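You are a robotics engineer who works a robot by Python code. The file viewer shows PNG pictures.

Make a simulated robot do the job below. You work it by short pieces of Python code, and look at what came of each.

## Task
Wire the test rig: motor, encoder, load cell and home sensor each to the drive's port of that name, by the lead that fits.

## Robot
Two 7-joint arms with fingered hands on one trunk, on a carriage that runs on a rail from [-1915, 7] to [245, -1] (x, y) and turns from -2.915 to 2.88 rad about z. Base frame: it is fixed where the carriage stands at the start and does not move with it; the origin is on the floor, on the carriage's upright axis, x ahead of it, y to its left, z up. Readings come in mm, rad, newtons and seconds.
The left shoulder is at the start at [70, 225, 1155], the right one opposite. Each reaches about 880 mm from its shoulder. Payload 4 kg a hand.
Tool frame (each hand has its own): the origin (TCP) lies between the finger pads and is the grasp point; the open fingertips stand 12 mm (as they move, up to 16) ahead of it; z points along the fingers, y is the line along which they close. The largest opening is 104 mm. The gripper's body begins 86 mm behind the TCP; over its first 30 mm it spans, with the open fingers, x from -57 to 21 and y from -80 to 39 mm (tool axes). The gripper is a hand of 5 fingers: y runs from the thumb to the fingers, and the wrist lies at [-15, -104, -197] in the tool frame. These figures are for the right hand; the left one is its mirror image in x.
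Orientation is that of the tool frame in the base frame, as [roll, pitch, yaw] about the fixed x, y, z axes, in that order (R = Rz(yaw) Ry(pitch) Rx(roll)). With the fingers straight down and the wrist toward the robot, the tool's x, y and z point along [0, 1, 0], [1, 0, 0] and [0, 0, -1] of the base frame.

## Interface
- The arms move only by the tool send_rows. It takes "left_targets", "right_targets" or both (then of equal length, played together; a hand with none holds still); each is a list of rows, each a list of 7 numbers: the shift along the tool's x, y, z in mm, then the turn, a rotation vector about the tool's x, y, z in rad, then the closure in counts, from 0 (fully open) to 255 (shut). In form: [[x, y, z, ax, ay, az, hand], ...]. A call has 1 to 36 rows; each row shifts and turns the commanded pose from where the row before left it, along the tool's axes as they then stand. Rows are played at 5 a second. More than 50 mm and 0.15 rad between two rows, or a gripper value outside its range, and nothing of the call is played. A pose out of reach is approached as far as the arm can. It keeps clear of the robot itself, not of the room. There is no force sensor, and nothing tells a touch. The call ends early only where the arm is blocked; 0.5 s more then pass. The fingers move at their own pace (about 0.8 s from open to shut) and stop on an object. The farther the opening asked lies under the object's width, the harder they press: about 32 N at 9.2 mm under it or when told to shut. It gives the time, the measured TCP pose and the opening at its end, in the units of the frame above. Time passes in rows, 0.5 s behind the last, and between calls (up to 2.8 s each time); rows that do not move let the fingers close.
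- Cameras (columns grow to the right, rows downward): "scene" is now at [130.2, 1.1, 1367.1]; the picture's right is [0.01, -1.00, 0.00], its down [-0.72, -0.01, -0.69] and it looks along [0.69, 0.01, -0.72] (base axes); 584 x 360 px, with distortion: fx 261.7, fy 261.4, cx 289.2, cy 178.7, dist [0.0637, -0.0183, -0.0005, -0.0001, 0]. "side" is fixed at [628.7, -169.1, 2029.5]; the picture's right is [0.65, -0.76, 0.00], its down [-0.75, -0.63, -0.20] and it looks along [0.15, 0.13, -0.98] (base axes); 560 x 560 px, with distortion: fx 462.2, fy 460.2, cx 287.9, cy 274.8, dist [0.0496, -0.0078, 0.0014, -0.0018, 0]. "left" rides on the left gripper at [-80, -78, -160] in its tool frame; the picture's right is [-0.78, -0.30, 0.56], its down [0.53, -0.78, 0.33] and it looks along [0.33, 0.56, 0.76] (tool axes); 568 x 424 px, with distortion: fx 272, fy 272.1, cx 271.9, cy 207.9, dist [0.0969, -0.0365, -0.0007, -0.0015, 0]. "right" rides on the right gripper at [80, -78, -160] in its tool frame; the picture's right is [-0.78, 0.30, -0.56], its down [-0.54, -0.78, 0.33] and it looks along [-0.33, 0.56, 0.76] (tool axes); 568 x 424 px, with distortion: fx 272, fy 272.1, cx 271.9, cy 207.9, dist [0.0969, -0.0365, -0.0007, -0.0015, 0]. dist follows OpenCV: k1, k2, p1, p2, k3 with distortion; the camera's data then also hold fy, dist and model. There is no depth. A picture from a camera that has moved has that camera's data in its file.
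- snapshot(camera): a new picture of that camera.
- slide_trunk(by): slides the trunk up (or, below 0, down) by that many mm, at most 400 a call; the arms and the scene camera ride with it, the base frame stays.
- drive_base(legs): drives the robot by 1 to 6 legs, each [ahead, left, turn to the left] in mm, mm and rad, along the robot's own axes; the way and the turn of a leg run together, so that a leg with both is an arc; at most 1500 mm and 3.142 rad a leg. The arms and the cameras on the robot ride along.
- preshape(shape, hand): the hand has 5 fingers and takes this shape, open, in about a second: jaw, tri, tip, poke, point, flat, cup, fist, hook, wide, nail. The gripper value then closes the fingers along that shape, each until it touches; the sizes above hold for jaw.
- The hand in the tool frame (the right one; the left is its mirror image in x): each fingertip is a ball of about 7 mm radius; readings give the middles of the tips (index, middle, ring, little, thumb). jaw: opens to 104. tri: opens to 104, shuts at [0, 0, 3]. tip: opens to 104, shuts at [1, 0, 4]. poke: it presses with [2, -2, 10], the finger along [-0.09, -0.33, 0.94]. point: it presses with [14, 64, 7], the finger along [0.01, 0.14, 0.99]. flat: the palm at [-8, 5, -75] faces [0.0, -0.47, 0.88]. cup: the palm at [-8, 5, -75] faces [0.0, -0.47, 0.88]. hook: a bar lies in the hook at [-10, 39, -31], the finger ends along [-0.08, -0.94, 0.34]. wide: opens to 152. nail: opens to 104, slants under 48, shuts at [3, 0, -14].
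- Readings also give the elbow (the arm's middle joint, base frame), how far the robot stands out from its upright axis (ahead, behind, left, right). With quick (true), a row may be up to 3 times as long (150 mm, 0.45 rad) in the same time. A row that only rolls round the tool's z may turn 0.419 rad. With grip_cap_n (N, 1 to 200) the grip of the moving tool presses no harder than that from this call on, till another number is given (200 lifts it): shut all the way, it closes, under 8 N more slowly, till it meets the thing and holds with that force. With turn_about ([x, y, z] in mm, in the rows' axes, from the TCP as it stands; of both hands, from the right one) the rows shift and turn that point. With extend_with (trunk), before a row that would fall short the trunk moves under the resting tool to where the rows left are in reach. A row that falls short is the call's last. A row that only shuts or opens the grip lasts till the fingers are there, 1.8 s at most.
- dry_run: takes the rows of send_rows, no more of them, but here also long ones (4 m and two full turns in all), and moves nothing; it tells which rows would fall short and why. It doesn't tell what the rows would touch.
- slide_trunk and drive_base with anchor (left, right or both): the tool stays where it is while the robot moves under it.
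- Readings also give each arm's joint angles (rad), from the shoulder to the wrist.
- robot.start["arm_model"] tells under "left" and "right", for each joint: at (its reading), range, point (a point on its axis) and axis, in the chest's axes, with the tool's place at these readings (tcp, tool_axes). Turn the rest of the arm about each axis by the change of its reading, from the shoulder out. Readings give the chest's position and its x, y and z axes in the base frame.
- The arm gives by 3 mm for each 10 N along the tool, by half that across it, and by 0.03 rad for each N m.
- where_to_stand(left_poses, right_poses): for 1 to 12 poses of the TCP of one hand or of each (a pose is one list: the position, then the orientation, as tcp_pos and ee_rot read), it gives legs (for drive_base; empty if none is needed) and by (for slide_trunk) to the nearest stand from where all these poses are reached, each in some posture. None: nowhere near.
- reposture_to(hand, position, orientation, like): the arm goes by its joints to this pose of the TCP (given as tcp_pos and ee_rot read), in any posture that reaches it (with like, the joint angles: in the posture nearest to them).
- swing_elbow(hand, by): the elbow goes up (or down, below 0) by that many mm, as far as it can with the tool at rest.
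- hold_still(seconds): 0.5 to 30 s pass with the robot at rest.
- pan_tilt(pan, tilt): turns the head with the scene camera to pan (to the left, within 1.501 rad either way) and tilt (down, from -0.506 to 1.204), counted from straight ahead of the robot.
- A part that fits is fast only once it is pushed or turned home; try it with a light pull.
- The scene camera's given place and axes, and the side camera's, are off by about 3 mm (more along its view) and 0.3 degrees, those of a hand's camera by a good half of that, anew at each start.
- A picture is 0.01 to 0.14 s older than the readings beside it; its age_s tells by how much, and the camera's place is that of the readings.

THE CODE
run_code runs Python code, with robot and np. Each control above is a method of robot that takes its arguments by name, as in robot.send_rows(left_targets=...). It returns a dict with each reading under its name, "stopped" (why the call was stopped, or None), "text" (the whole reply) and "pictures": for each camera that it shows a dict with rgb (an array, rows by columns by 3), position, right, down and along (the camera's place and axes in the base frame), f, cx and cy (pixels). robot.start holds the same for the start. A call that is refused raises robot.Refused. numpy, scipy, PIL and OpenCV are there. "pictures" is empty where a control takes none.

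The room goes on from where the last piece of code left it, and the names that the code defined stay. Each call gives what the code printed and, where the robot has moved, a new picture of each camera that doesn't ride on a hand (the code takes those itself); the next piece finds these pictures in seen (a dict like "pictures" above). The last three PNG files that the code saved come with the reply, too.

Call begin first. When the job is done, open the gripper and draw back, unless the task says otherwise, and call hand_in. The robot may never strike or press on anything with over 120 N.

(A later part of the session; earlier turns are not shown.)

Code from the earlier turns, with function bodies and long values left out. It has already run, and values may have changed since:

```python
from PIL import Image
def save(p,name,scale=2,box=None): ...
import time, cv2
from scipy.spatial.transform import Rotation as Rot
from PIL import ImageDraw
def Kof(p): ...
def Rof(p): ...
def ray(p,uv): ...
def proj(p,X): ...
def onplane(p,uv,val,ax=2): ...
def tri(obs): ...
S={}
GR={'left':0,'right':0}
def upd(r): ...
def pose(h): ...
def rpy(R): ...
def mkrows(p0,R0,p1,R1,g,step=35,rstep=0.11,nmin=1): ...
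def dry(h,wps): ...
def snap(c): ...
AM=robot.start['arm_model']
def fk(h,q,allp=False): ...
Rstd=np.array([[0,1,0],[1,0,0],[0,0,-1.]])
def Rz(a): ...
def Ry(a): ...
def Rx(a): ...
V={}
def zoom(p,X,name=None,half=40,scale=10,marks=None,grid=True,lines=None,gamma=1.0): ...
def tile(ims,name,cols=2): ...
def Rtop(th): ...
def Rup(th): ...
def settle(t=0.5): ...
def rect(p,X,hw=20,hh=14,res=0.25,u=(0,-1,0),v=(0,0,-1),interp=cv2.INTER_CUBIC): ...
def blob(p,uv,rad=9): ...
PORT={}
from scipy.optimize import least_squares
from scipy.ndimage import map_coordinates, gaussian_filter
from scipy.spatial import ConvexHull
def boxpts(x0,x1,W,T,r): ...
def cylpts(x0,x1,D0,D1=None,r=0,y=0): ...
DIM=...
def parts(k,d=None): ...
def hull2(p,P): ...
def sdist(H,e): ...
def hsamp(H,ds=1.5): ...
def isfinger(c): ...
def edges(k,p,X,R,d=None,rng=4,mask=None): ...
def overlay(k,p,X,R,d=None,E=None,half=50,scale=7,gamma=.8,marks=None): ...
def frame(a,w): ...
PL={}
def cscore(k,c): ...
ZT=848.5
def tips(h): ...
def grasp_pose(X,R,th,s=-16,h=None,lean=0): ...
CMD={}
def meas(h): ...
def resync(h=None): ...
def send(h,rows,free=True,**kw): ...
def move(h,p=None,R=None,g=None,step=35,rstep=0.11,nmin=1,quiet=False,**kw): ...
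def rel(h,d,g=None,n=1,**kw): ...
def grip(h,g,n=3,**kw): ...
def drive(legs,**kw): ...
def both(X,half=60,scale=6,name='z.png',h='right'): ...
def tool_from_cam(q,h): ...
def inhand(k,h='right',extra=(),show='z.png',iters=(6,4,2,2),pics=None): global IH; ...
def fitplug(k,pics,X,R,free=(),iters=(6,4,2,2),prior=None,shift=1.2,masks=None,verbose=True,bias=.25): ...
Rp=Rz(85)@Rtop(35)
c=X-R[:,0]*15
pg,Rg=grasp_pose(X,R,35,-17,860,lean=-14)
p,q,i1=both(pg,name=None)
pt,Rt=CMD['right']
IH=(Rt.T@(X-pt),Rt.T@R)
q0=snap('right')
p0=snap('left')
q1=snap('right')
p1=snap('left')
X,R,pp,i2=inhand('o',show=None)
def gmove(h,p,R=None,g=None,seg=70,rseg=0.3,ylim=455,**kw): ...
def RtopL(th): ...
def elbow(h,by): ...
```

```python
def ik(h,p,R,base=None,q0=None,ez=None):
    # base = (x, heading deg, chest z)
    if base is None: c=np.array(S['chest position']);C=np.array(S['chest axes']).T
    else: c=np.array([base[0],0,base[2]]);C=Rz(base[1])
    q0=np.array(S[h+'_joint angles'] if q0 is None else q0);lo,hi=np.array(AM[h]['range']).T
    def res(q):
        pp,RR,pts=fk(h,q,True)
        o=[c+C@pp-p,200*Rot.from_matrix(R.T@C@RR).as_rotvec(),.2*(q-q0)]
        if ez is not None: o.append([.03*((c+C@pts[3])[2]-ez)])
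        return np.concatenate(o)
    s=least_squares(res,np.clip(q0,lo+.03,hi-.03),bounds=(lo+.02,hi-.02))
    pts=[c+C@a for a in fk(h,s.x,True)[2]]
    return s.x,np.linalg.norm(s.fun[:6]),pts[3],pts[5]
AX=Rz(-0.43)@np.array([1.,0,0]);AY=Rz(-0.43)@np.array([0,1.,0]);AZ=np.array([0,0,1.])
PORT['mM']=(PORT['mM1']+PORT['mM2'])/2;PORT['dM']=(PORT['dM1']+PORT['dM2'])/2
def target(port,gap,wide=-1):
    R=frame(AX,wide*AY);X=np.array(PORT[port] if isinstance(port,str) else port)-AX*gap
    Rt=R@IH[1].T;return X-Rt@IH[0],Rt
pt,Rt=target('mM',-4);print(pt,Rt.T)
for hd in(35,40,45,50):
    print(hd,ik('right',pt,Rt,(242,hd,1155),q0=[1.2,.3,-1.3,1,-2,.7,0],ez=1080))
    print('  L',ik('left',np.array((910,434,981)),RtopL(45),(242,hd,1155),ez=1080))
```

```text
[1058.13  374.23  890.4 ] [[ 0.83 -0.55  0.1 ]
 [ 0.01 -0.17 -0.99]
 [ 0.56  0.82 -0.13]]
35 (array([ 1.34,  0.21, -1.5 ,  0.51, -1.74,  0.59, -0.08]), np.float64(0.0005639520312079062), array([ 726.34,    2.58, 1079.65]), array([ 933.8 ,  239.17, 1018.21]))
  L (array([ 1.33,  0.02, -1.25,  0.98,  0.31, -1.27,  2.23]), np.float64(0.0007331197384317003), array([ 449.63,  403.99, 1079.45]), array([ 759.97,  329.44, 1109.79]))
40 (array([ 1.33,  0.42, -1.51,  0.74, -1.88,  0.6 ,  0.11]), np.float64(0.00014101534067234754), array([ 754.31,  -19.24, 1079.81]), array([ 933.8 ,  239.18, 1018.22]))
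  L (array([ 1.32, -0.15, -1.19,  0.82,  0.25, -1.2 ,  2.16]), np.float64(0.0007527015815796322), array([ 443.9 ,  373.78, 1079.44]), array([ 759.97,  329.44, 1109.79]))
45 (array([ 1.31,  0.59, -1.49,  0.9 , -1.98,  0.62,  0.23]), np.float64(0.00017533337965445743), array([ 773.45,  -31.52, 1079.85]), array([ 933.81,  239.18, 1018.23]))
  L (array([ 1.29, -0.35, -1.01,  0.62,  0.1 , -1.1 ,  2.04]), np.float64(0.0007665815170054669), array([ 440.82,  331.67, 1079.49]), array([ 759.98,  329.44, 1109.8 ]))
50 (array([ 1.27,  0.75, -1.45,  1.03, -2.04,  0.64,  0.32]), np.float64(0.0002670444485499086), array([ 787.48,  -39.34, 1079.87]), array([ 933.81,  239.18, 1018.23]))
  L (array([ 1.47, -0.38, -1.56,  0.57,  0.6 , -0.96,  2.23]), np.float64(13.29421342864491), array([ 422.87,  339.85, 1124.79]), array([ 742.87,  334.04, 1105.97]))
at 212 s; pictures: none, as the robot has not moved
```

```python
gmove('left',(900,300,1010),Rz(35)@Ry(-25)@Rstd)
gmove('left',(900,420,1000),RtopL(45));print(S['stands out'])
gmove('right',(860,30,950),Rz(20)@Rt)
drive([[0,0,0.35]],anchor='both');print(S['left_elbow'],S['right_elbow'],pose('left')[0],pose('right')[0])
```

```text
left at [ 898.8  300.4 1011.3] err [-1.2  0.4  1.3] rot err 0.004 w 22.2 elbow [510.4, 342.8, 974.5]
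left at [900.6 420.4 998.1] err [ 0.6  0.4 -1.9] rot err 0.001 w 22.2 elbow [491.0, 324.8, 941.5]
[747.0, 2310.0, 477.0, 496.0]
right at [860.6  29.6 949.6] err [ 0.6 -0.4 -0.4] rot err 0.008 w 9.4 elbow [537.9, -330.8, 1018.7]
[172.2, 1.6, 0.349] [853.0, 2210.0, 917.0, 565.0]
[455.9, 310.1, 1002.7] [577.4, -373.8, 1026.0] [900.8 419.1 999.3] [860.   30.3 948.6]
at 229 s; pictures: scene, side
```

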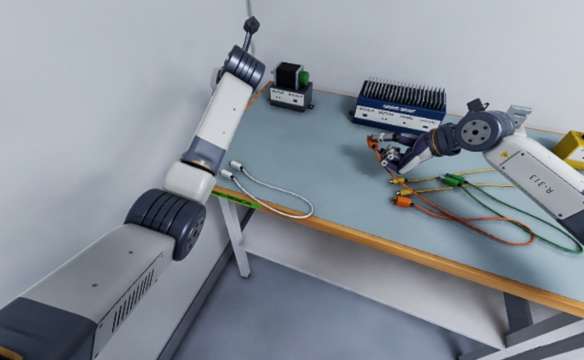

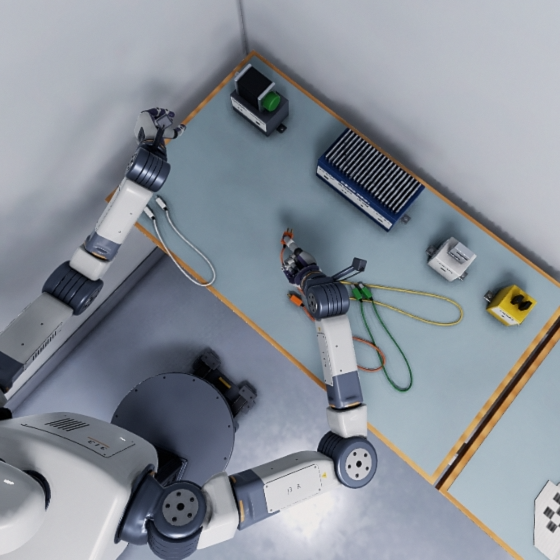

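```python
drive([[70*np.cos(.349),-70*np.sin(.349),0]],anchor='left');print(S['left_elbow'],S['right_elbow'],pose('left')[0],pose('right')[0])
gmove('right',(930,130,950),Rz(10)@Rt)
drive([[0,0,0.34]],anchor='both');print(S['left_elbow'],S['right_elbow'],pose('left')[0],pose('right')[0])
upd(robot.pan_tilt(pan=-0.55,tilt=0.7))
save(snap('left'),'l.png',1.5);save(snap('right'),'r.png',1.5)
```

```text
[243.5, -0.2, 0.351] [787.0, 2274.0, 944.0, 564.0]
[488.3, 321.8, 943.8] [643.7, -372.6, 1023.3] [899.9 419.8 999.3] [928.7  30.1 948.4]
right at [931.7 131.5 949.8] err [ 1.7  1.5 -0.2] rot err 0.001 w 5.6 elbow [675.4, -297.7, 1009.0]
[242.3, -0.6, 0.625] [808.0, 1999.0, 1499.0, 604.0]
[457.9, 301.7, 996.7] [702.4, -317.2, 1046.8] [ 901.   418.1 1000. ] [930.3 128.5 948.5]
at 238 s; pictures: scene, side, l.png, r.png
```

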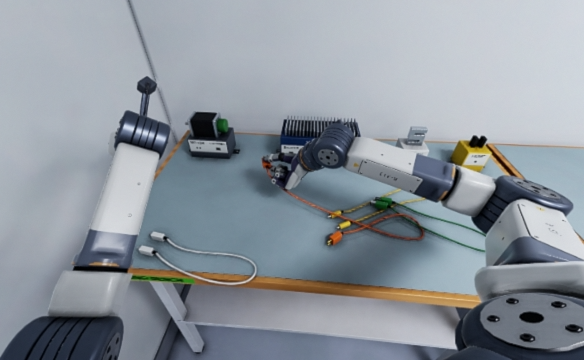

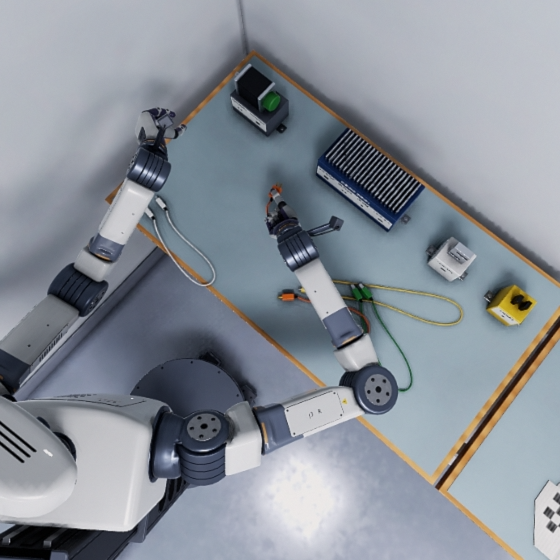

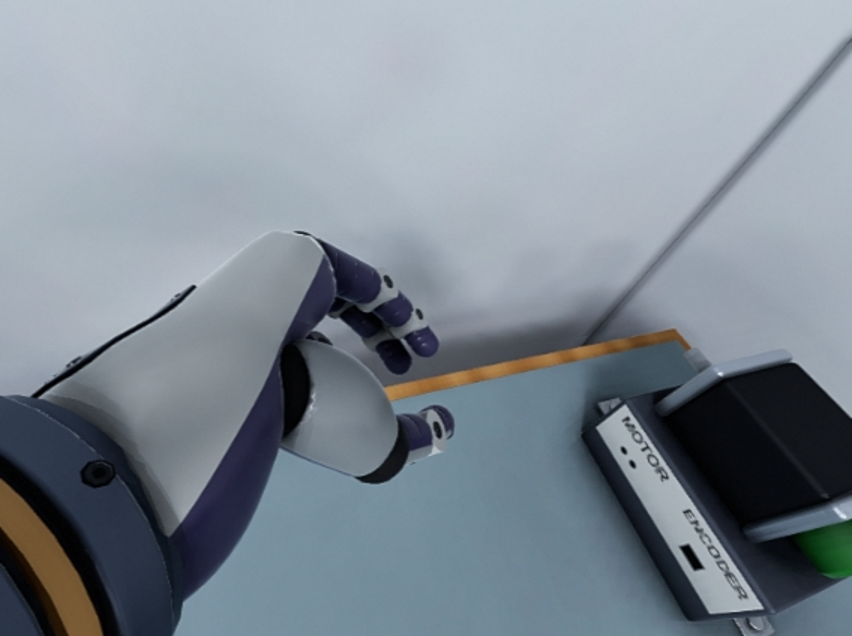

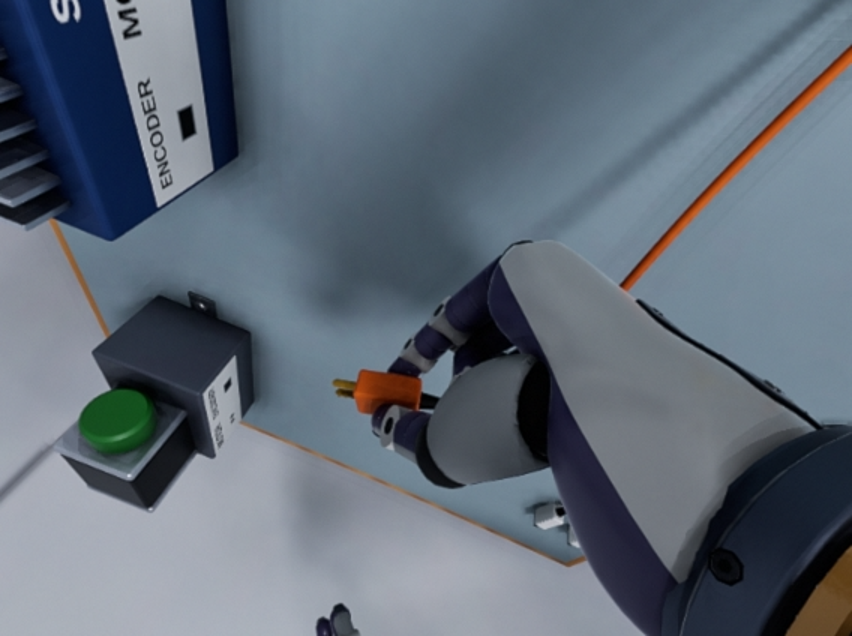

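```python
print(S['right_fingertips'])
qa=snap('right')
gmove('right',(1000,330,935),Rt);print(S['right_fingertips'])
X,R,pp,i2=inhand('o',show=None)
tile([zoom(c,(255,260),half=45,scale=7,gamma=.7) for c in(q1,qa)]+i2,'z.png')
```

```text
[[1.2, 10.9, 3.5], [-7.6, -1.9, -59.4], [-24.5, -4.0, -66.1], [-37.4, -5.5, -71.2], [-1.3, -11.8, 3.1]]
right at [999.5 329.8 936.3] err [-0.5 -0.2  1.3] rot err 0.003 w 2.6 elbow [738.3, -93.2, 1010.8]
[[2.0, 10.2, 5.6], [-7.6, -1.9, -59.4], [-24.5, -4.0, -66.1], [-37.4, -5.5, -71.2], [-4.6, -12.3, 3.6]]
o X [1018.48  340.34  941.85] axis [0.94 0.18 0.28] wide [ 0.08 -0.94  0.32] {} n [46, 44] bias [-0.17 -0.15]
in hand [10.28 -8.07 18.05] axis [ 0.71 -0.3   0.64] wide [ 0.62 -0.15 -0.77] shifts [array([-0.34,  0.22,  0.01]), array([ 0.33, -0.29, -0.07])]
at 244 s; pictures: scene, side, z.png
```

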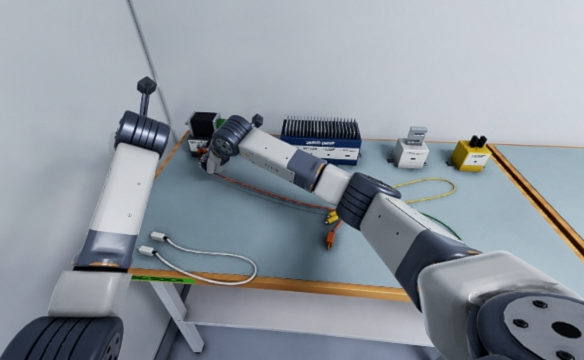

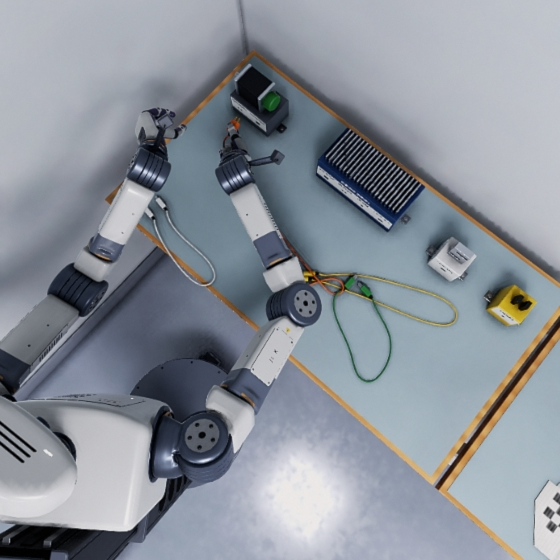

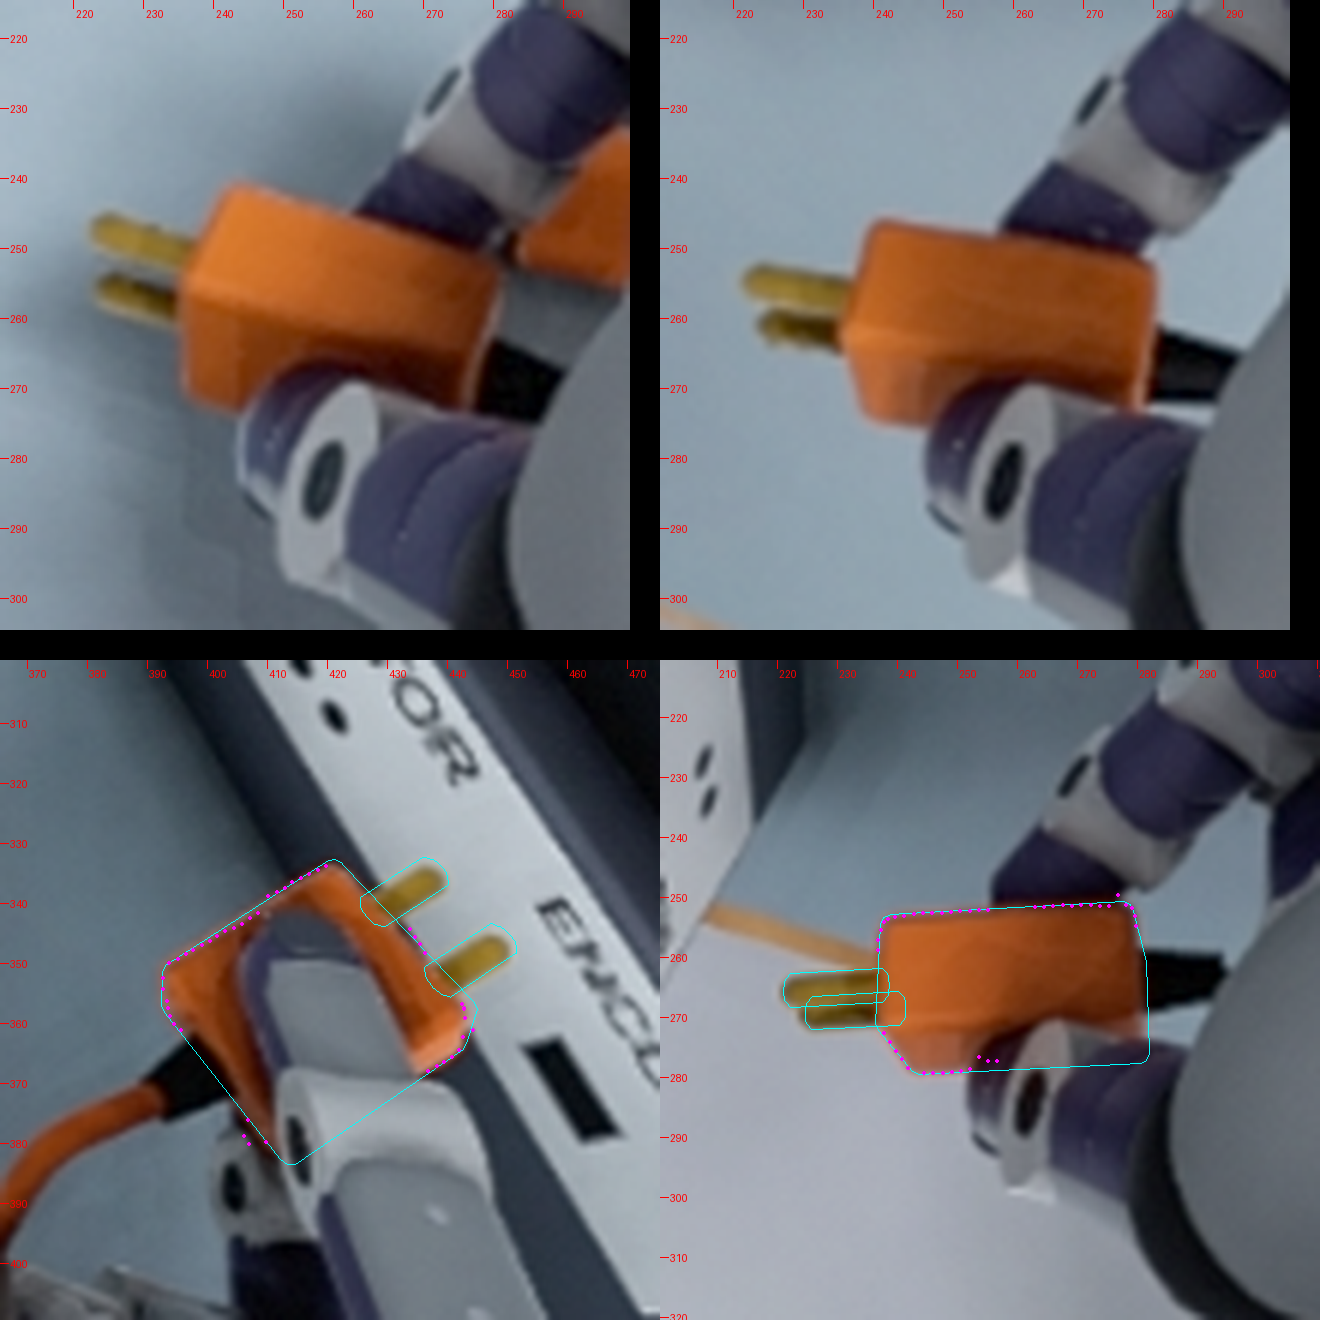

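```python
save(seen['side'],'z.png',5,(270,200,480,400))
save(seen['scene'],'z2.png',5,(190,130,430,290))
```

```text
at 244 s; pictures: z.png, z2.png
```

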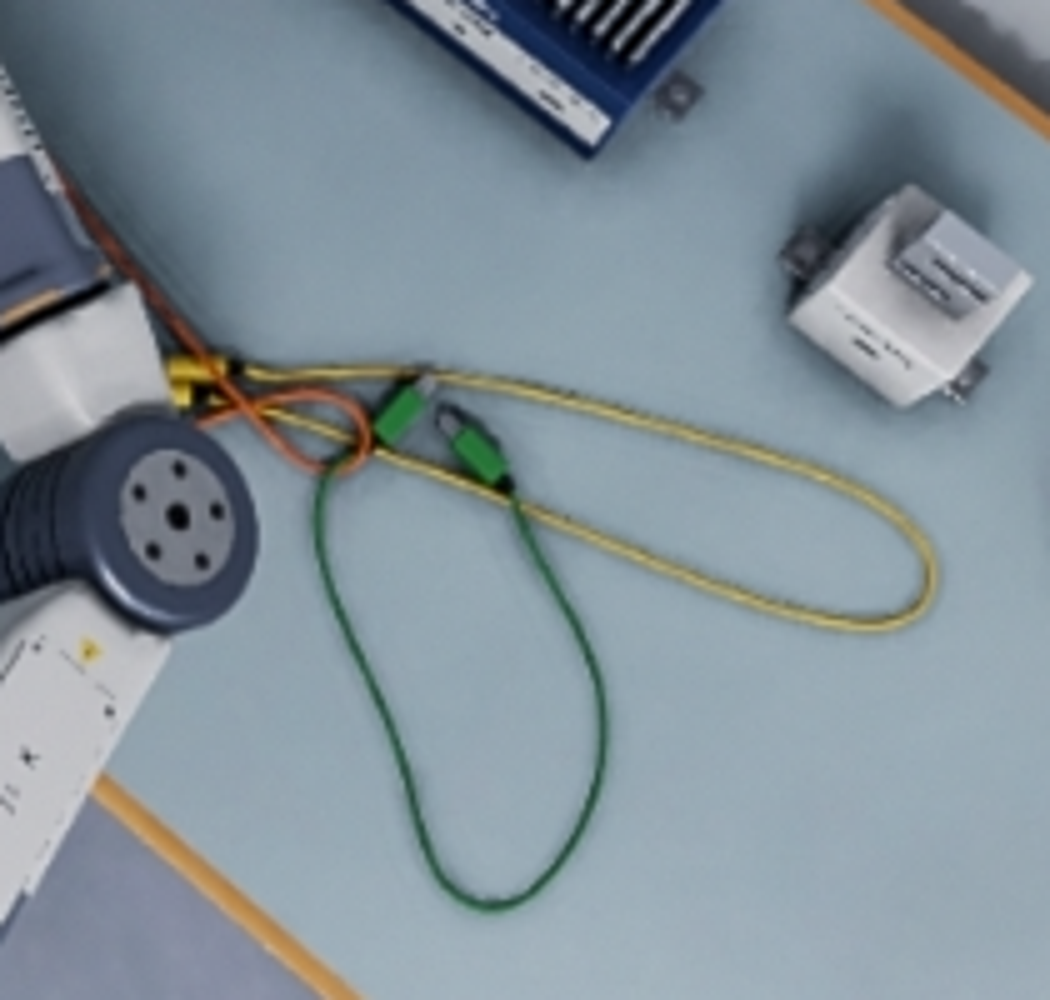

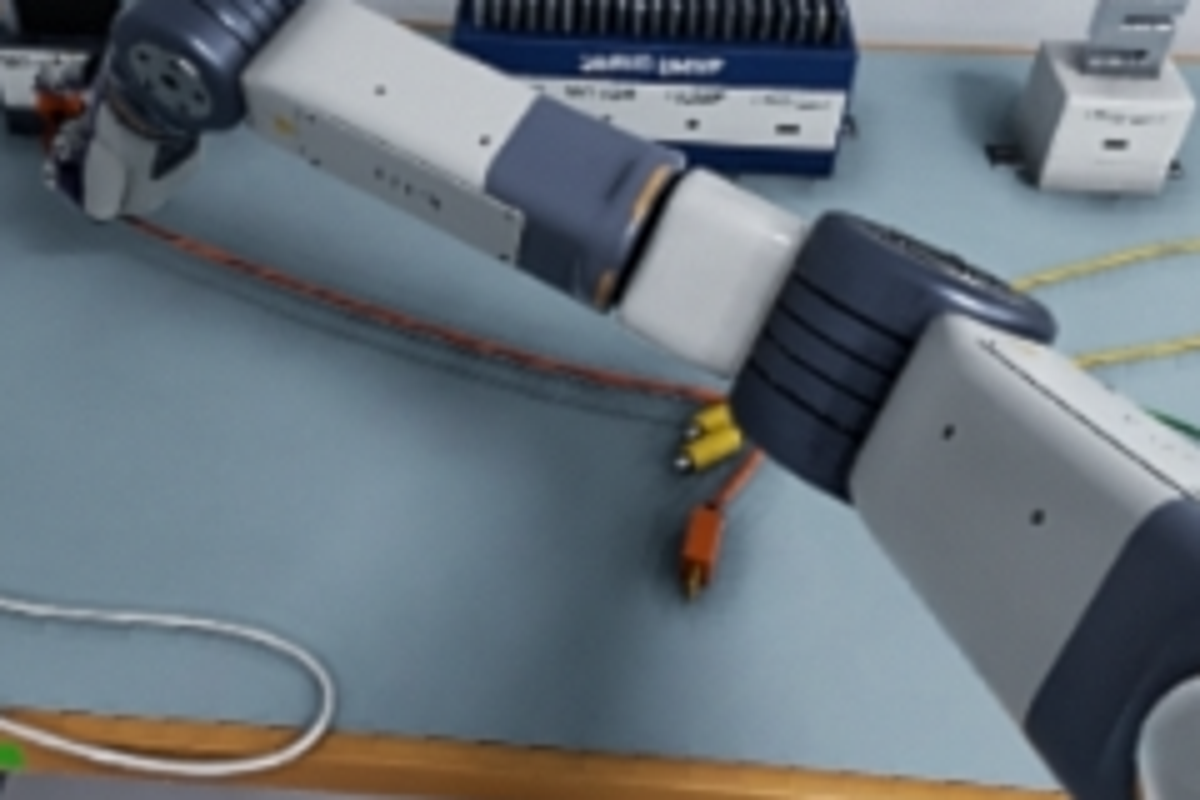

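```python
def rect_tool(p,pt,Rt,x=8):
    a,P=rect(p,pt+Rt@np.array([x,0,-45]),hw=70,hh=70,res=.2,u=Rt[:,1],v=Rt[:,2])
    im=Image.fromarray((255*(a/255.)**.7).astype(np.uint8));dr=ImageDraw.Draw(im)
    for y in range(-60,61,10): dr.line([(350+y*5,0),(350+y*5,700)],fill=(255,0,0) if y in(0,40) else (90,90,90));dr.text((352+y*5,2),str(y),fill=(255,255,0))
    for z in range(-110,21,10): dr.text((2,350+(z+45)*5),str(z),fill=(255,255,0))
    return im
tile([rect_tool(V['g0'],*V['g1']['tool'],x=x) for x in(4,14)],'z.png')
print(S['right_joint angles'])
Rd=Rz(40)@Rx(-5)@Rtop(35)
dry('right',[((960,290,935),Rz(20)@Rx(40)@Rtop(35)),((950,280,900),Rd),((950,280,862),Rd),((950,280,862),Rz(40)@Rx(-15)@Rtop(35))])
```

```text
[1.066, 0.461, -0.916, 1.22, -2.388, 1.004, 0.201]
right hand would fall short: row 4 (row 4: the arm would meet the other arm; short by 16.0 mm and 0.349 rad; another posture of the arm reaches the last pose; with extend_with the robot looks for a place from which the rows are in reach)
right fingertips at the last pose, as now bent (base frame): [[962.0, 276.0, 860.0], [911.0, 265.0, 903.0], [898.0, 254.0, 898.0], [888.0, 246.0, 895.0], [944.0, 288.0, 853.0]]
at 244 s; pictures: scene, side, z.png
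```

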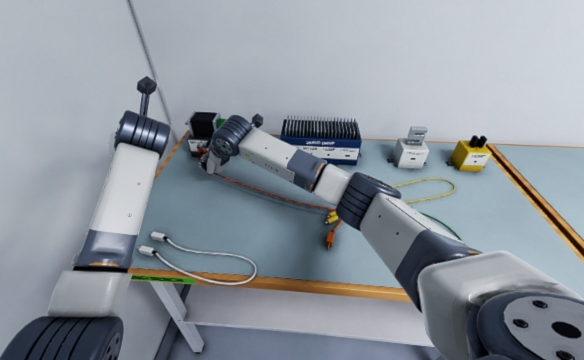

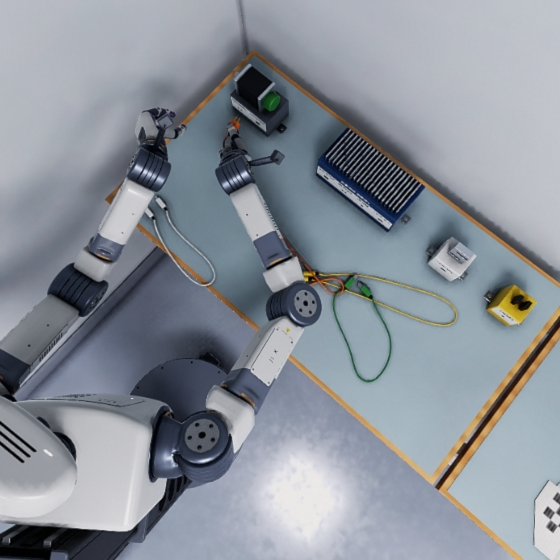

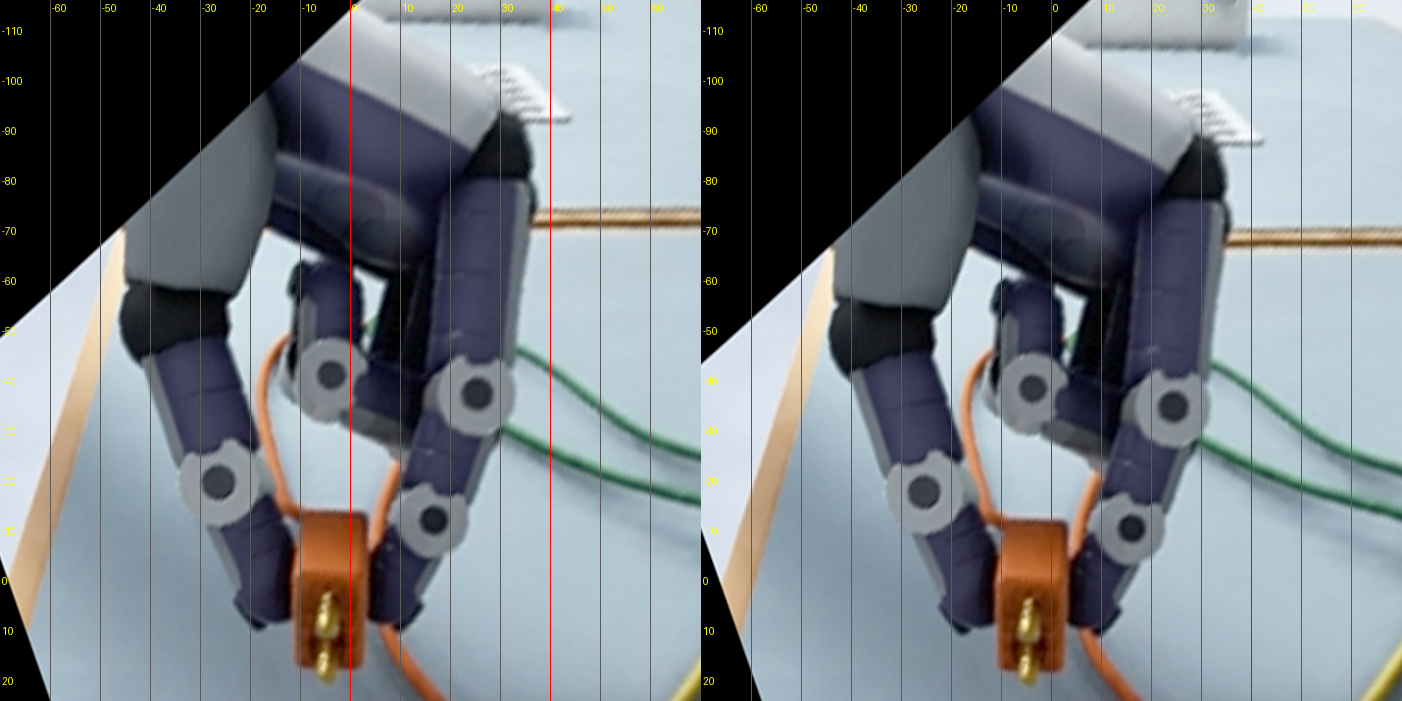

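```python
grip('right',255,n=5,grip_cap_n=12)
X,R,pp,i1=inhand('o',show=None)
settle(5);print(S['right_fingertips'],S['right_width'])
X,R,pp,i2=inhand('o',show=None)
tile(i1+i2,'z.png')
```

```text
right width 2.5 tips [0.7, 11.5, 5.1] [-8.2, -1.6, -59.0] [-1.8, -13.2, 4.5]
o X [1019.75  339.35  937.44] axis [0.98 0.17 0.13] wide [ 0.07 -0.84  0.54] {} n [46, 46] bias [ 0.08 -0.1 ]
in hand [11.43 -3.55 18.54] axis [ 0.73 -0.15  0.67] wide [ 0.58 -0.39 -0.72] shifts [array([-0.39, -0.04, -0.33]), array([0.36, 0.04, 0.37])]
[[0.7, 11.5, 5.1], [-8.2, -2.1, -58.0], [-25.2, -4.4, -65.2], [-35.9, -6.6, -70.1], [-1.8, -13.2, 4.5]] 1.8
o X [1019.86  340.16  936.66] axis [0.97 0.22 0.1 ] wide [ 0.13 -0.82  0.56] {} n [41, 48] bias [ 0.1  -0.19]
in hand [10.99 -2.91 19.37] axis [ 0.69 -0.13  0.71] wide [ 0.61 -0.42 -0.67] shifts [array([-0.38,  0.12, -0.37]), array([ 0.38, -0.13,  0.38])]
at 257 s; pictures: scene, side, z.png
```

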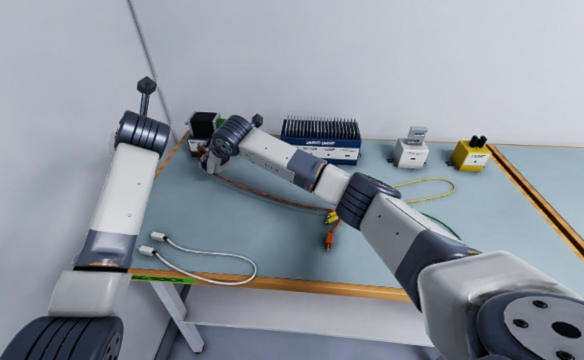

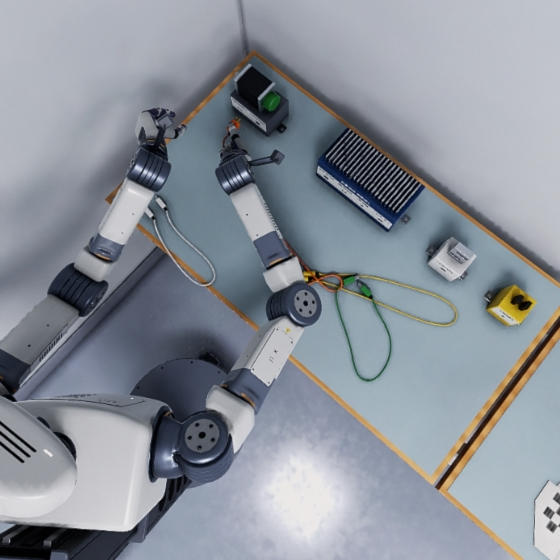

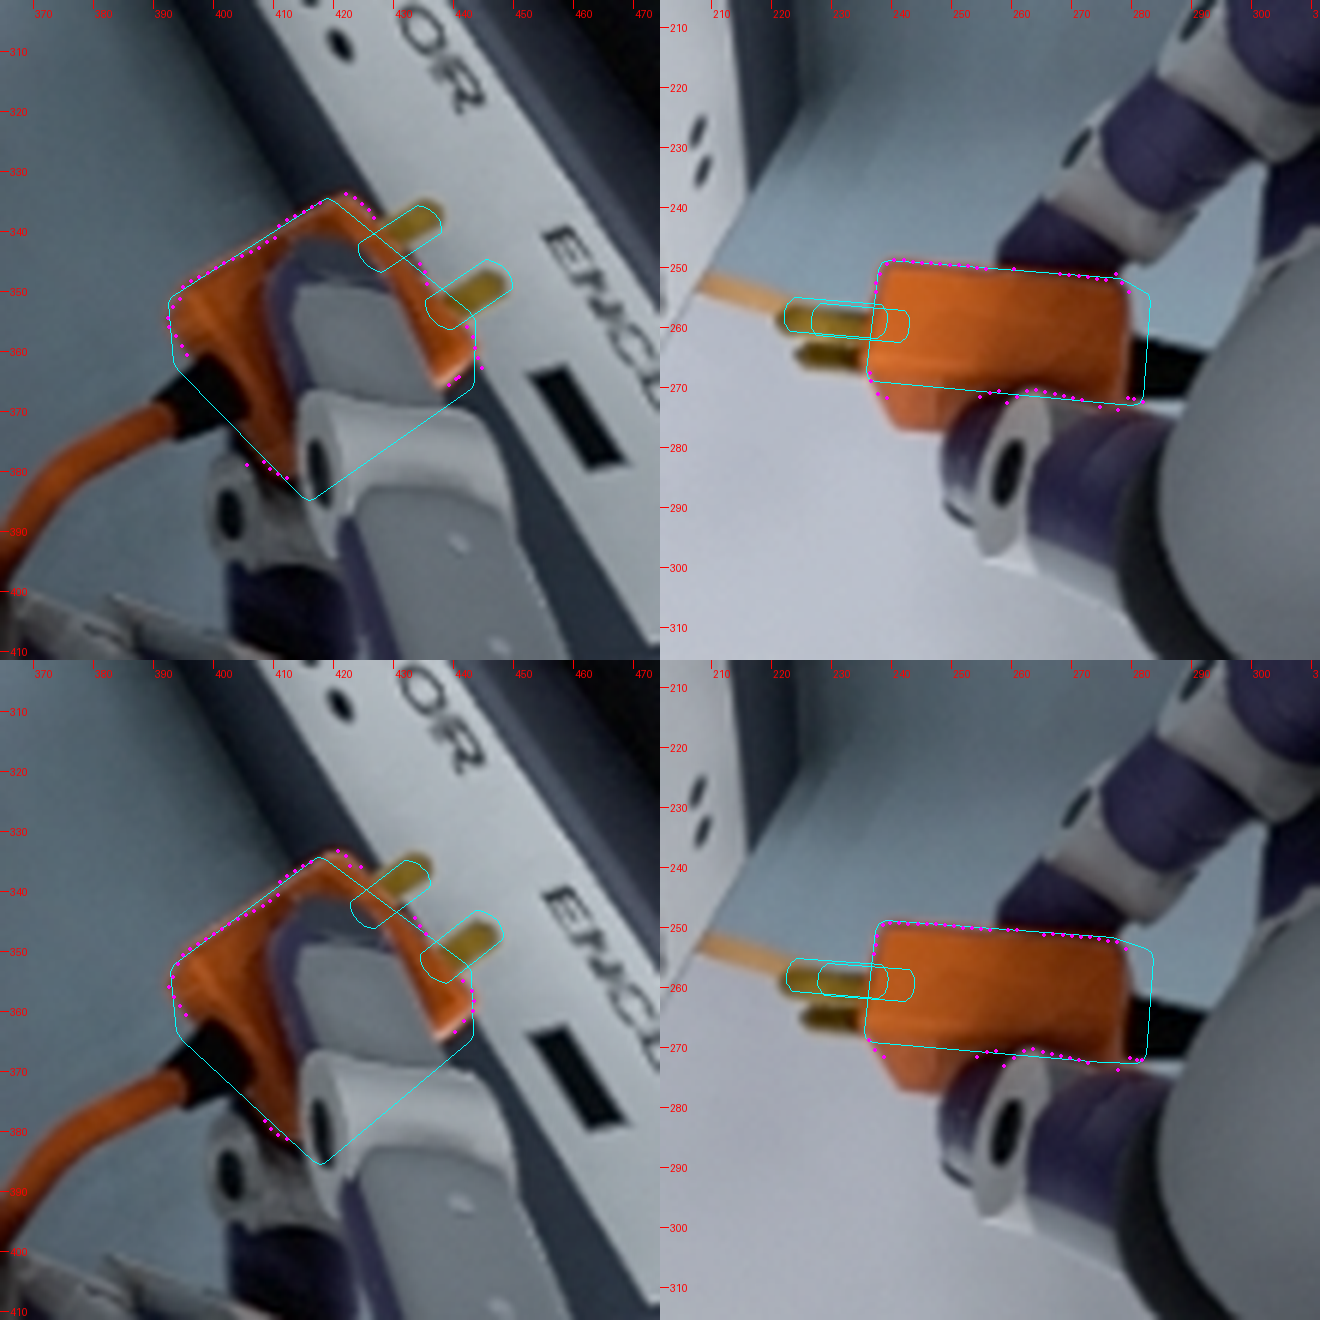

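```python
def caps(h):
    p,R=pose(h);f=np.array(S[h+'_fingertips']);m=1 if h=='right' else -1;C=[]
    def add(a,dirs,r):
        for d,l in dirs:
            d=np.array(d,float)*[m,1,1];b=a+l*d/np.linalg.norm(d);C.append((p+R@a,p+R@b,r));a=b
    add(f[4],[((0,-.47,-.88),26),((0,-.25,-.97),35)],9.8)
    add(f[0],[((.1,.45,-.9),19),((.12,.33,-.94),25),((.1,.05,-1),45)],8.6)
    if S[h+'_shape'] in('tri','jaw'): add(f[1],[((0,.45,-.9),19),((0,.33,-.94),25),((0,.05,-1),45)],8.6)
    return C
def occmask(p,Xc,C):
    H,W=p['rgb'].shape[:2];m=np.zeros((H,W),np.uint8);o=np.array(p['position']);dc=np.linalg.norm(Xc-o)
    for a,b,r in C:
        for t in np.linspace(0,1,12):
            q=a+(b-a)*t;d=np.linalg.norm(q-o)
            if d<dc+2 and (q-o)@p['along']>20:
                u=(q-o)/d;e1=np.cross(u,[0,0,1.]);e1/=np.linalg.norm(e1);e2=np.cross(u,e1);an=np.linspace(0,6.283,16)
                uv=proj(p,q+r*(np.cos(an)[:,None]*e1+np.sin(an)[:,None]*e2))
                if np.abs(uv).max()<2000: cv2.fillConvexPoly(m,np.round(uv).astype(np.int32),1)
    return m>0
def fproj(p,X):
    Xc=(X-p['position'])@p['_R'].T;x=Xc[:,0]/Xc[:,2];y=Xc[:,1]/Xc[:,2];k1,k2,p1,p2,k3=p['dist'];r2=x*x+y*y;f=1+k1*r2+k2*r2*r2
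    return np.c_[p['f']*(x*f+2*p1*x*y+p2*(r2+2*x*x))+p['cx'],p['fy']*(y*f+p1*(r2+2*y*y)+2*p2*x*y)+p['cy']]
def hull2(p,P):
    if '_R' not in p: p['_R']=Rof(p)
    uv=fproj(p,P);return uv[ConvexHull(uv).vertices]
def regionfit(k,pics,X,R,masks,shift=1.2,sig=(2.5,1.2)):
    X0,R0=X.copy(),R.copy();n=len(pics);base=[np.array(p['position']) for p in pics];sh=np.zeros((n,3));body,nose,boot=parts(k)
    for sg in sig:
        D=[]
        for i,p in enumerate(pics):
            p=dict(p,position=base[i]+sh[i]);H=hull2(p,X+body@R.T);lo=np.maximum(H.min(0)-10,0).astype(int);hi=np.minimum(H.max(0)+10,np.array(p['rgb'].shape[1::-1])-1).astype(int)
            yy,xx=np.mgrid[lo[1]:hi[1]+1,lo[0]:hi[0]+1];e=np.c_[xx.ravel(),yy.ravel()];e=e[(e.sum(1)%2==0)]
            sd=sdist(H,e*1.);ok=(np.abs(sd)<4*sg)&~masks[i][e[:,1],e[:,0]]
            for q in nose+[boot]: ok&=sdist(hull2(p,X+q@R.T),e*1.)>1.5
            e=e[ok];D.append((e*1.,cscore(k,p['rgb'][e[:,1],e[:,0]])*1.))
        def res(z):
            Xn=X+z[:3];Rn=R@Rot.from_rotvec(z[3:6]/20).as_matrix();s_=z[6:].reshape(-1,3);P=Xn+body@Rn.T
            o=[(Xn-X0)/6,Rot.from_matrix(R0.T@Rn).as_rotvec()/.2,s_.ravel()/shift]
            for i,(p,(e,t)) in enumerate(zip(pics,D)):
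                if len(e): o.append(1/(1+np.exp(np.clip(sdist(hull2(dict(p,position=base[i]+s_[i]),P),e)/(sg*.45),-30,30)))-t)
            return np.concatenate(o)
        s=least_squares(res,np.r_[np.zeros(6),sh.ravel()],max_nfev=25)
        X=X+s.x[:3];R=R@Rot.from_rotvec(s.x[3:6]/20).as_matrix();sh=s.x[6:].reshape(-1,3)
    return X,R,sh
def gedges(p,H,skip,mask,rng,inner=None):
    s=hsamp(H,1.2);img=p['rgb'].astype(float);ts=np.arange(-rng-1.5,rng+1.51,.25);E=[]
    for u,v,nx,ny in s:
        if not(5<u<img.shape[1]-6 and 5<v<img.shape[0]-6): continue
        if mask[int(round(v)),int(round(u))] or any(sdist(h,np.array([[u,v]]))[0]<1.2 for h in skip): continue
        pr=np.stack([map_coordinates(img[...,c],[v+ny*ts,u+nx*ts],order=3,prefilter=False) for c in range(3)],1)
        g=np.linalg.norm(pr[4:]-pr[:-4],axis=1);tg=ts[2:-2]
        sc_=g*np.exp(-.5*(tg/(rng*1.0))**2)*(np.abs(tg)<=rng)
        if inner: sc_=sc_*np.array([1. if not cscore(inner,pr[min(i+10,len(pr)-1)]) else .3 for i in range(len(g))])
        i=int(np.argmax(sc_))
        while 0<i<len(g)-1 and g[i+1]>g[i]: i+=1
        while 0<i<len(g)-1 and g[i-1]>g[i]: i-=1
        if i<=0 or i>=len(g)-1 or g[i]<9 or abs(tg[i])>rng: continue
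        t=tg[i]+.25*.5*(g[i-1]-g[i+1])/(g[i-1]-2*g[i]+g[i+1]-1e-9)
        E.append((u+nx*t,v+ny*t))
    return np.array(E).reshape(-1,2)
def fit2(k,pics,X,R,C=(),shift=1.2,region=True,free=(),usenose=True,verbose=True,rngs=(2,1.5,1.5),prior=None):
    d=dict(DIM[k]);X=np.array(X,float);pics=[dict(p) for p in pics];n=len(pics);nf=len(free)
    base=[np.array(p.get('pos0',p['position'])) for p in pics]
    for p,b in zip(pics,base): p['pos0']=b;p['position']=b;p['_R']=Rof(p)
    masks=[occmask(p,X-R[:,0]*15,C) for p in pics];sh=np.zeros((n,3))
    if region: X,R,sh=regionfit(k,pics,X,R,masks,shift)
    X0,R0=X.copy(),R.copy()
    for rng in rngs:
        body,nose,boot=parts(k,d);E=[]
        for i,p in enumerate(pics):
            p['position']=base[i]+sh[i];Hb=hull2(p,X+body@R.T);Hn=[hull2(p,X+q@R.T) for q in nose];Ht=hull2(p,X+boot@R.T)
            e=[gedges(p,Hb,Hn+[Ht],masks[i],rng,k)]
            for j,h in enumerate(Hn): e.append(gedges(p,h,[Hb]+Hn[:j]+Hn[j+1:],masks[i],rng) if usenose else np.zeros((0,2)))
            E.append(e)
        def un(z):
            dd=dict(d)
            for i,f in enumerate(free): dd[f]=d[f]+z[6+i]
            return X+z[:3],R@Rot.from_rotvec(z[3:6]/20).as_matrix(),dd,z[6+nf:6+nf+3*n].reshape(-1,3),z[6+nf+3*n:]
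        def res(z):
            Xn,Rn,dd,s_,bi=un(z);b_,n_,_=parts(k,dd) if nf else (body,nose,0)
            o=[(Xn-X0)/5,Rot.from_matrix(R0.T@Rn).as_rotvec()/.15,s_.ravel()/shift,bi/.2,z[6:6+nf]/3]
            for i,p in enumerate(pics):
                pp=dict(p,position=base[i]+s_[i])
                for q,e in zip([b_]+n_,E[i]):
                    if len(e):
                        r_=(sdist(hull2(pp,Xn+q@Rn.T),e)-bi[i])/.3;o.append(np.sign(r_)*np.sqrt(2*np.log1p(r_**2/2))*.5)
            if prior: o.append(prior(Xn,Rn))
            return np.concatenate(o)
        z0=np.zeros(6+nf+4*n);z0[6+nf:6+nf+3*n]=sh.ravel()
        s=least_squares(res,z0,max_nfev=30);X,R,d,sh,bi=un(s.x)
    for i,p in enumerate(pics): p['position']=base[i]+sh[i]
    if verbose: print(k,'X',X,'axis',R[:,0],'wide',R[:,1],{f:round(float(d[f]),1) for f in free},'n',[[len(a) for a in e] for e in E],'bias',bi,'sh',np.linalg.norm(sh,axis=1))
    return X,R,d,pics,[np.vstack(e) for e in E]
def inhand(k,h='right',show='z.png',pics=None,half=45,scale=7,**kw):
    global IH
    if pics is None: settle();pics=[snap('left'),snap('right')]
    pt,Rt=CMD[h];X,R=pt+Rt@IH[0],Rt@IH[1]
    X,R,d,pp,E=fit2(k,pics,X,R,caps(h),**kw)
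    IH=(Rt.T@(X-pt),Rt.T@R);print('in hand',IH[0],'axis',IH[1][:,0],'wide',IH[1][:,1],'tips',S[h+'_fingertips'][0],S[h+'_fingertips'][4])
    ims=[overlay(k,p,X,R,d,e,half=half,scale=scale) for p,e in zip(pp,E)]
    if show: tile(ims,show)
    return X,R,pp,ims
t0=time.time()
X,R,pp,i1=inhand('o');print(time.time()-t0)
```

```text
o X [1019.49  340.8   939.22] axis [0.98 0.19 0.11] wide [ 0.17 -0.96  0.22] {} n [[59, 11, 10], [35, 6, 11]] bias [-0.28 -0.14] sh [0.24 0.23]
in hand [10.6  -5.55 19.34] axis [ 0.71 -0.13  0.69] wide [ 0.69 -0.06 -0.72] tips [0.7, 11.5, 5.1] [-1.8, -13.2, 4.5]
23.723969221115112
at 262 s; pictures: scene, side, z.png
```

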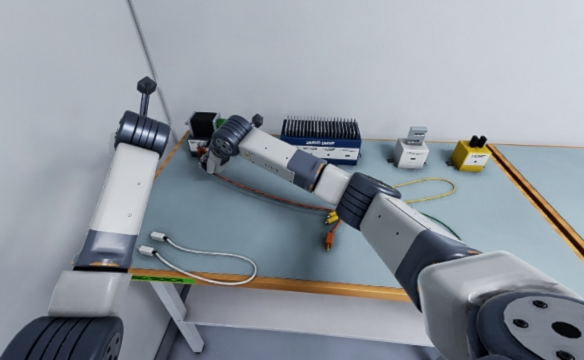

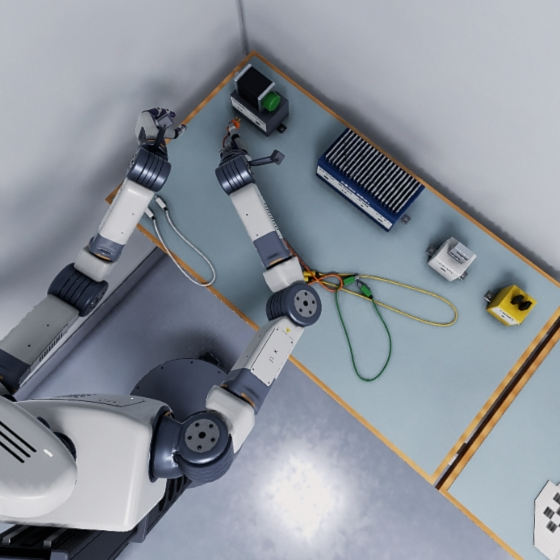

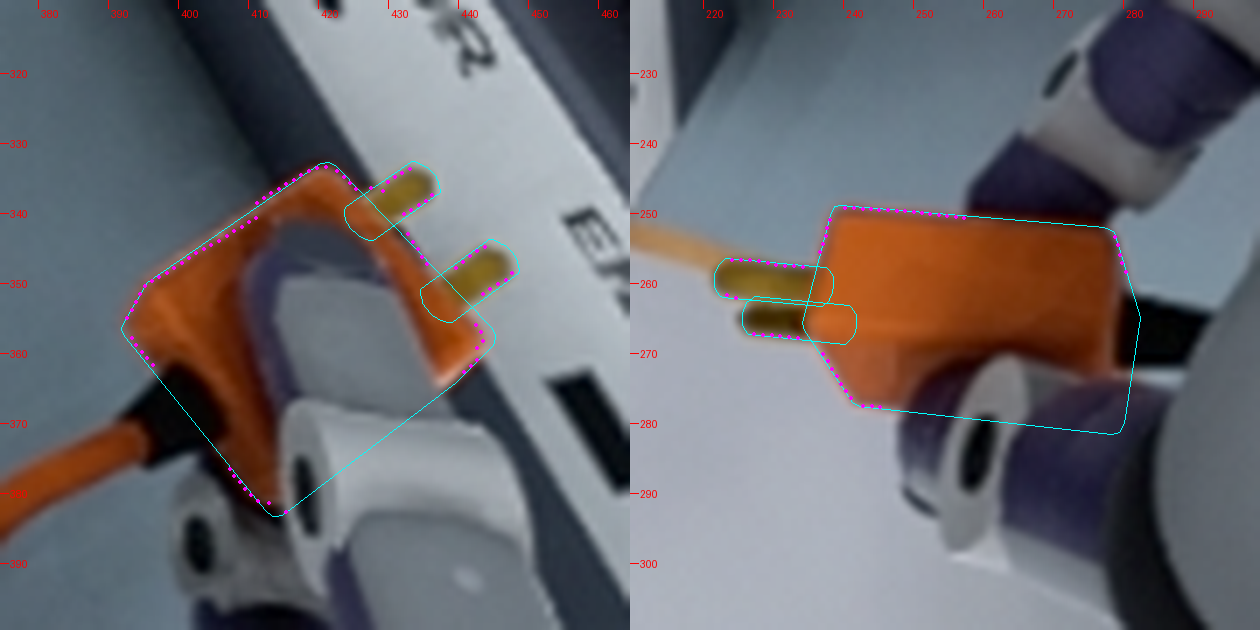

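```python
HP=np.array([(3,34,-37),(10,38,-85),(-11,40,-82),(-28,39,-79),(-45,37,-75),(-10,33,-32),(-27,33,-35),(-43,33,-42),(-56,28,-80),(0,26,-11)],float)
def clearance(pt,Rt,h='right'):
    return float((pt+(HP*[1 if h=='right' else -1,1,1])@Rt.T)[:,2].min()-ZT)
X,R,pp,i1=inhand('o',pics=pp,region=False,rngs=(3,2,1.5),show=None)
pt,Rt=target('mM',32);print(pt,Rt.T,'clear',clearance(pt,Rt))
print(ik('right',*target('mM',-5)))
gmove('right',pt+[-5,0,8],Rt)
X,R,pp,i2=inhand('o',region=False,rngs=(3,2,1.5),show=None)
tile(i1+i2,'z.png');save(seen['side'],'z2.png',3,(200,70,480,400))
```

```text
o X [1019.46  340.77  939.28] axis [0.98 0.19 0.11] wide [ 0.17 -0.96  0.22] {} n [[59, 11, 10], [35, 6, 11]] bias [-0.28 -0.15] sh [0.22 0.22]
in hand [10.59 -5.6  19.29] axis [ 0.71 -0.13  0.69] wide [ 0.69 -0.06 -0.72] tips [0.7, 11.5, 5.1] [-1.8, -13.2, 4.5]
[1018.36  372.06  888.  ] [[ 0.7  -0.7  -0.13]
 [-0.13  0.06 -0.99]
 [ 0.7   0.71 -0.05]] clear 4.557226069638546
(array([ 1.12,  0.21, -0.85,  0.67, -2.34,  0.68,  0.2 ]), np.float64(0.0003610210179183449), array([ 714.03,   -9.74, 1017.9 ]), array([ 920.28,  235.24, 1002.66]))
right at [1015.1  372.4  894.8] err [ 1.74  0.34 -1.2 ] rot err 0.003 w 1.8 elbow [715.5, -39.1, 993.7]
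o X [1035.75  379.89  898.2 ] axis [ 1.   -0.01  0.01] wide [-0.01 -1.    0.  ] {} n [[43, 7, 7], [40, 6, 11]] bias [ 0.05 -0.13] sh [0.61 0.66]
in hand [ 9.77 -4.75 20.84] axis [ 0.71 -0.13  0.69] wide [ 0.69 -0.06 -0.72] tips [0.7, 11.5, 5.1] [-1.8, -13.2, 4.5]
at 270 s; pictures: scene, side, z.png, z2.png
```

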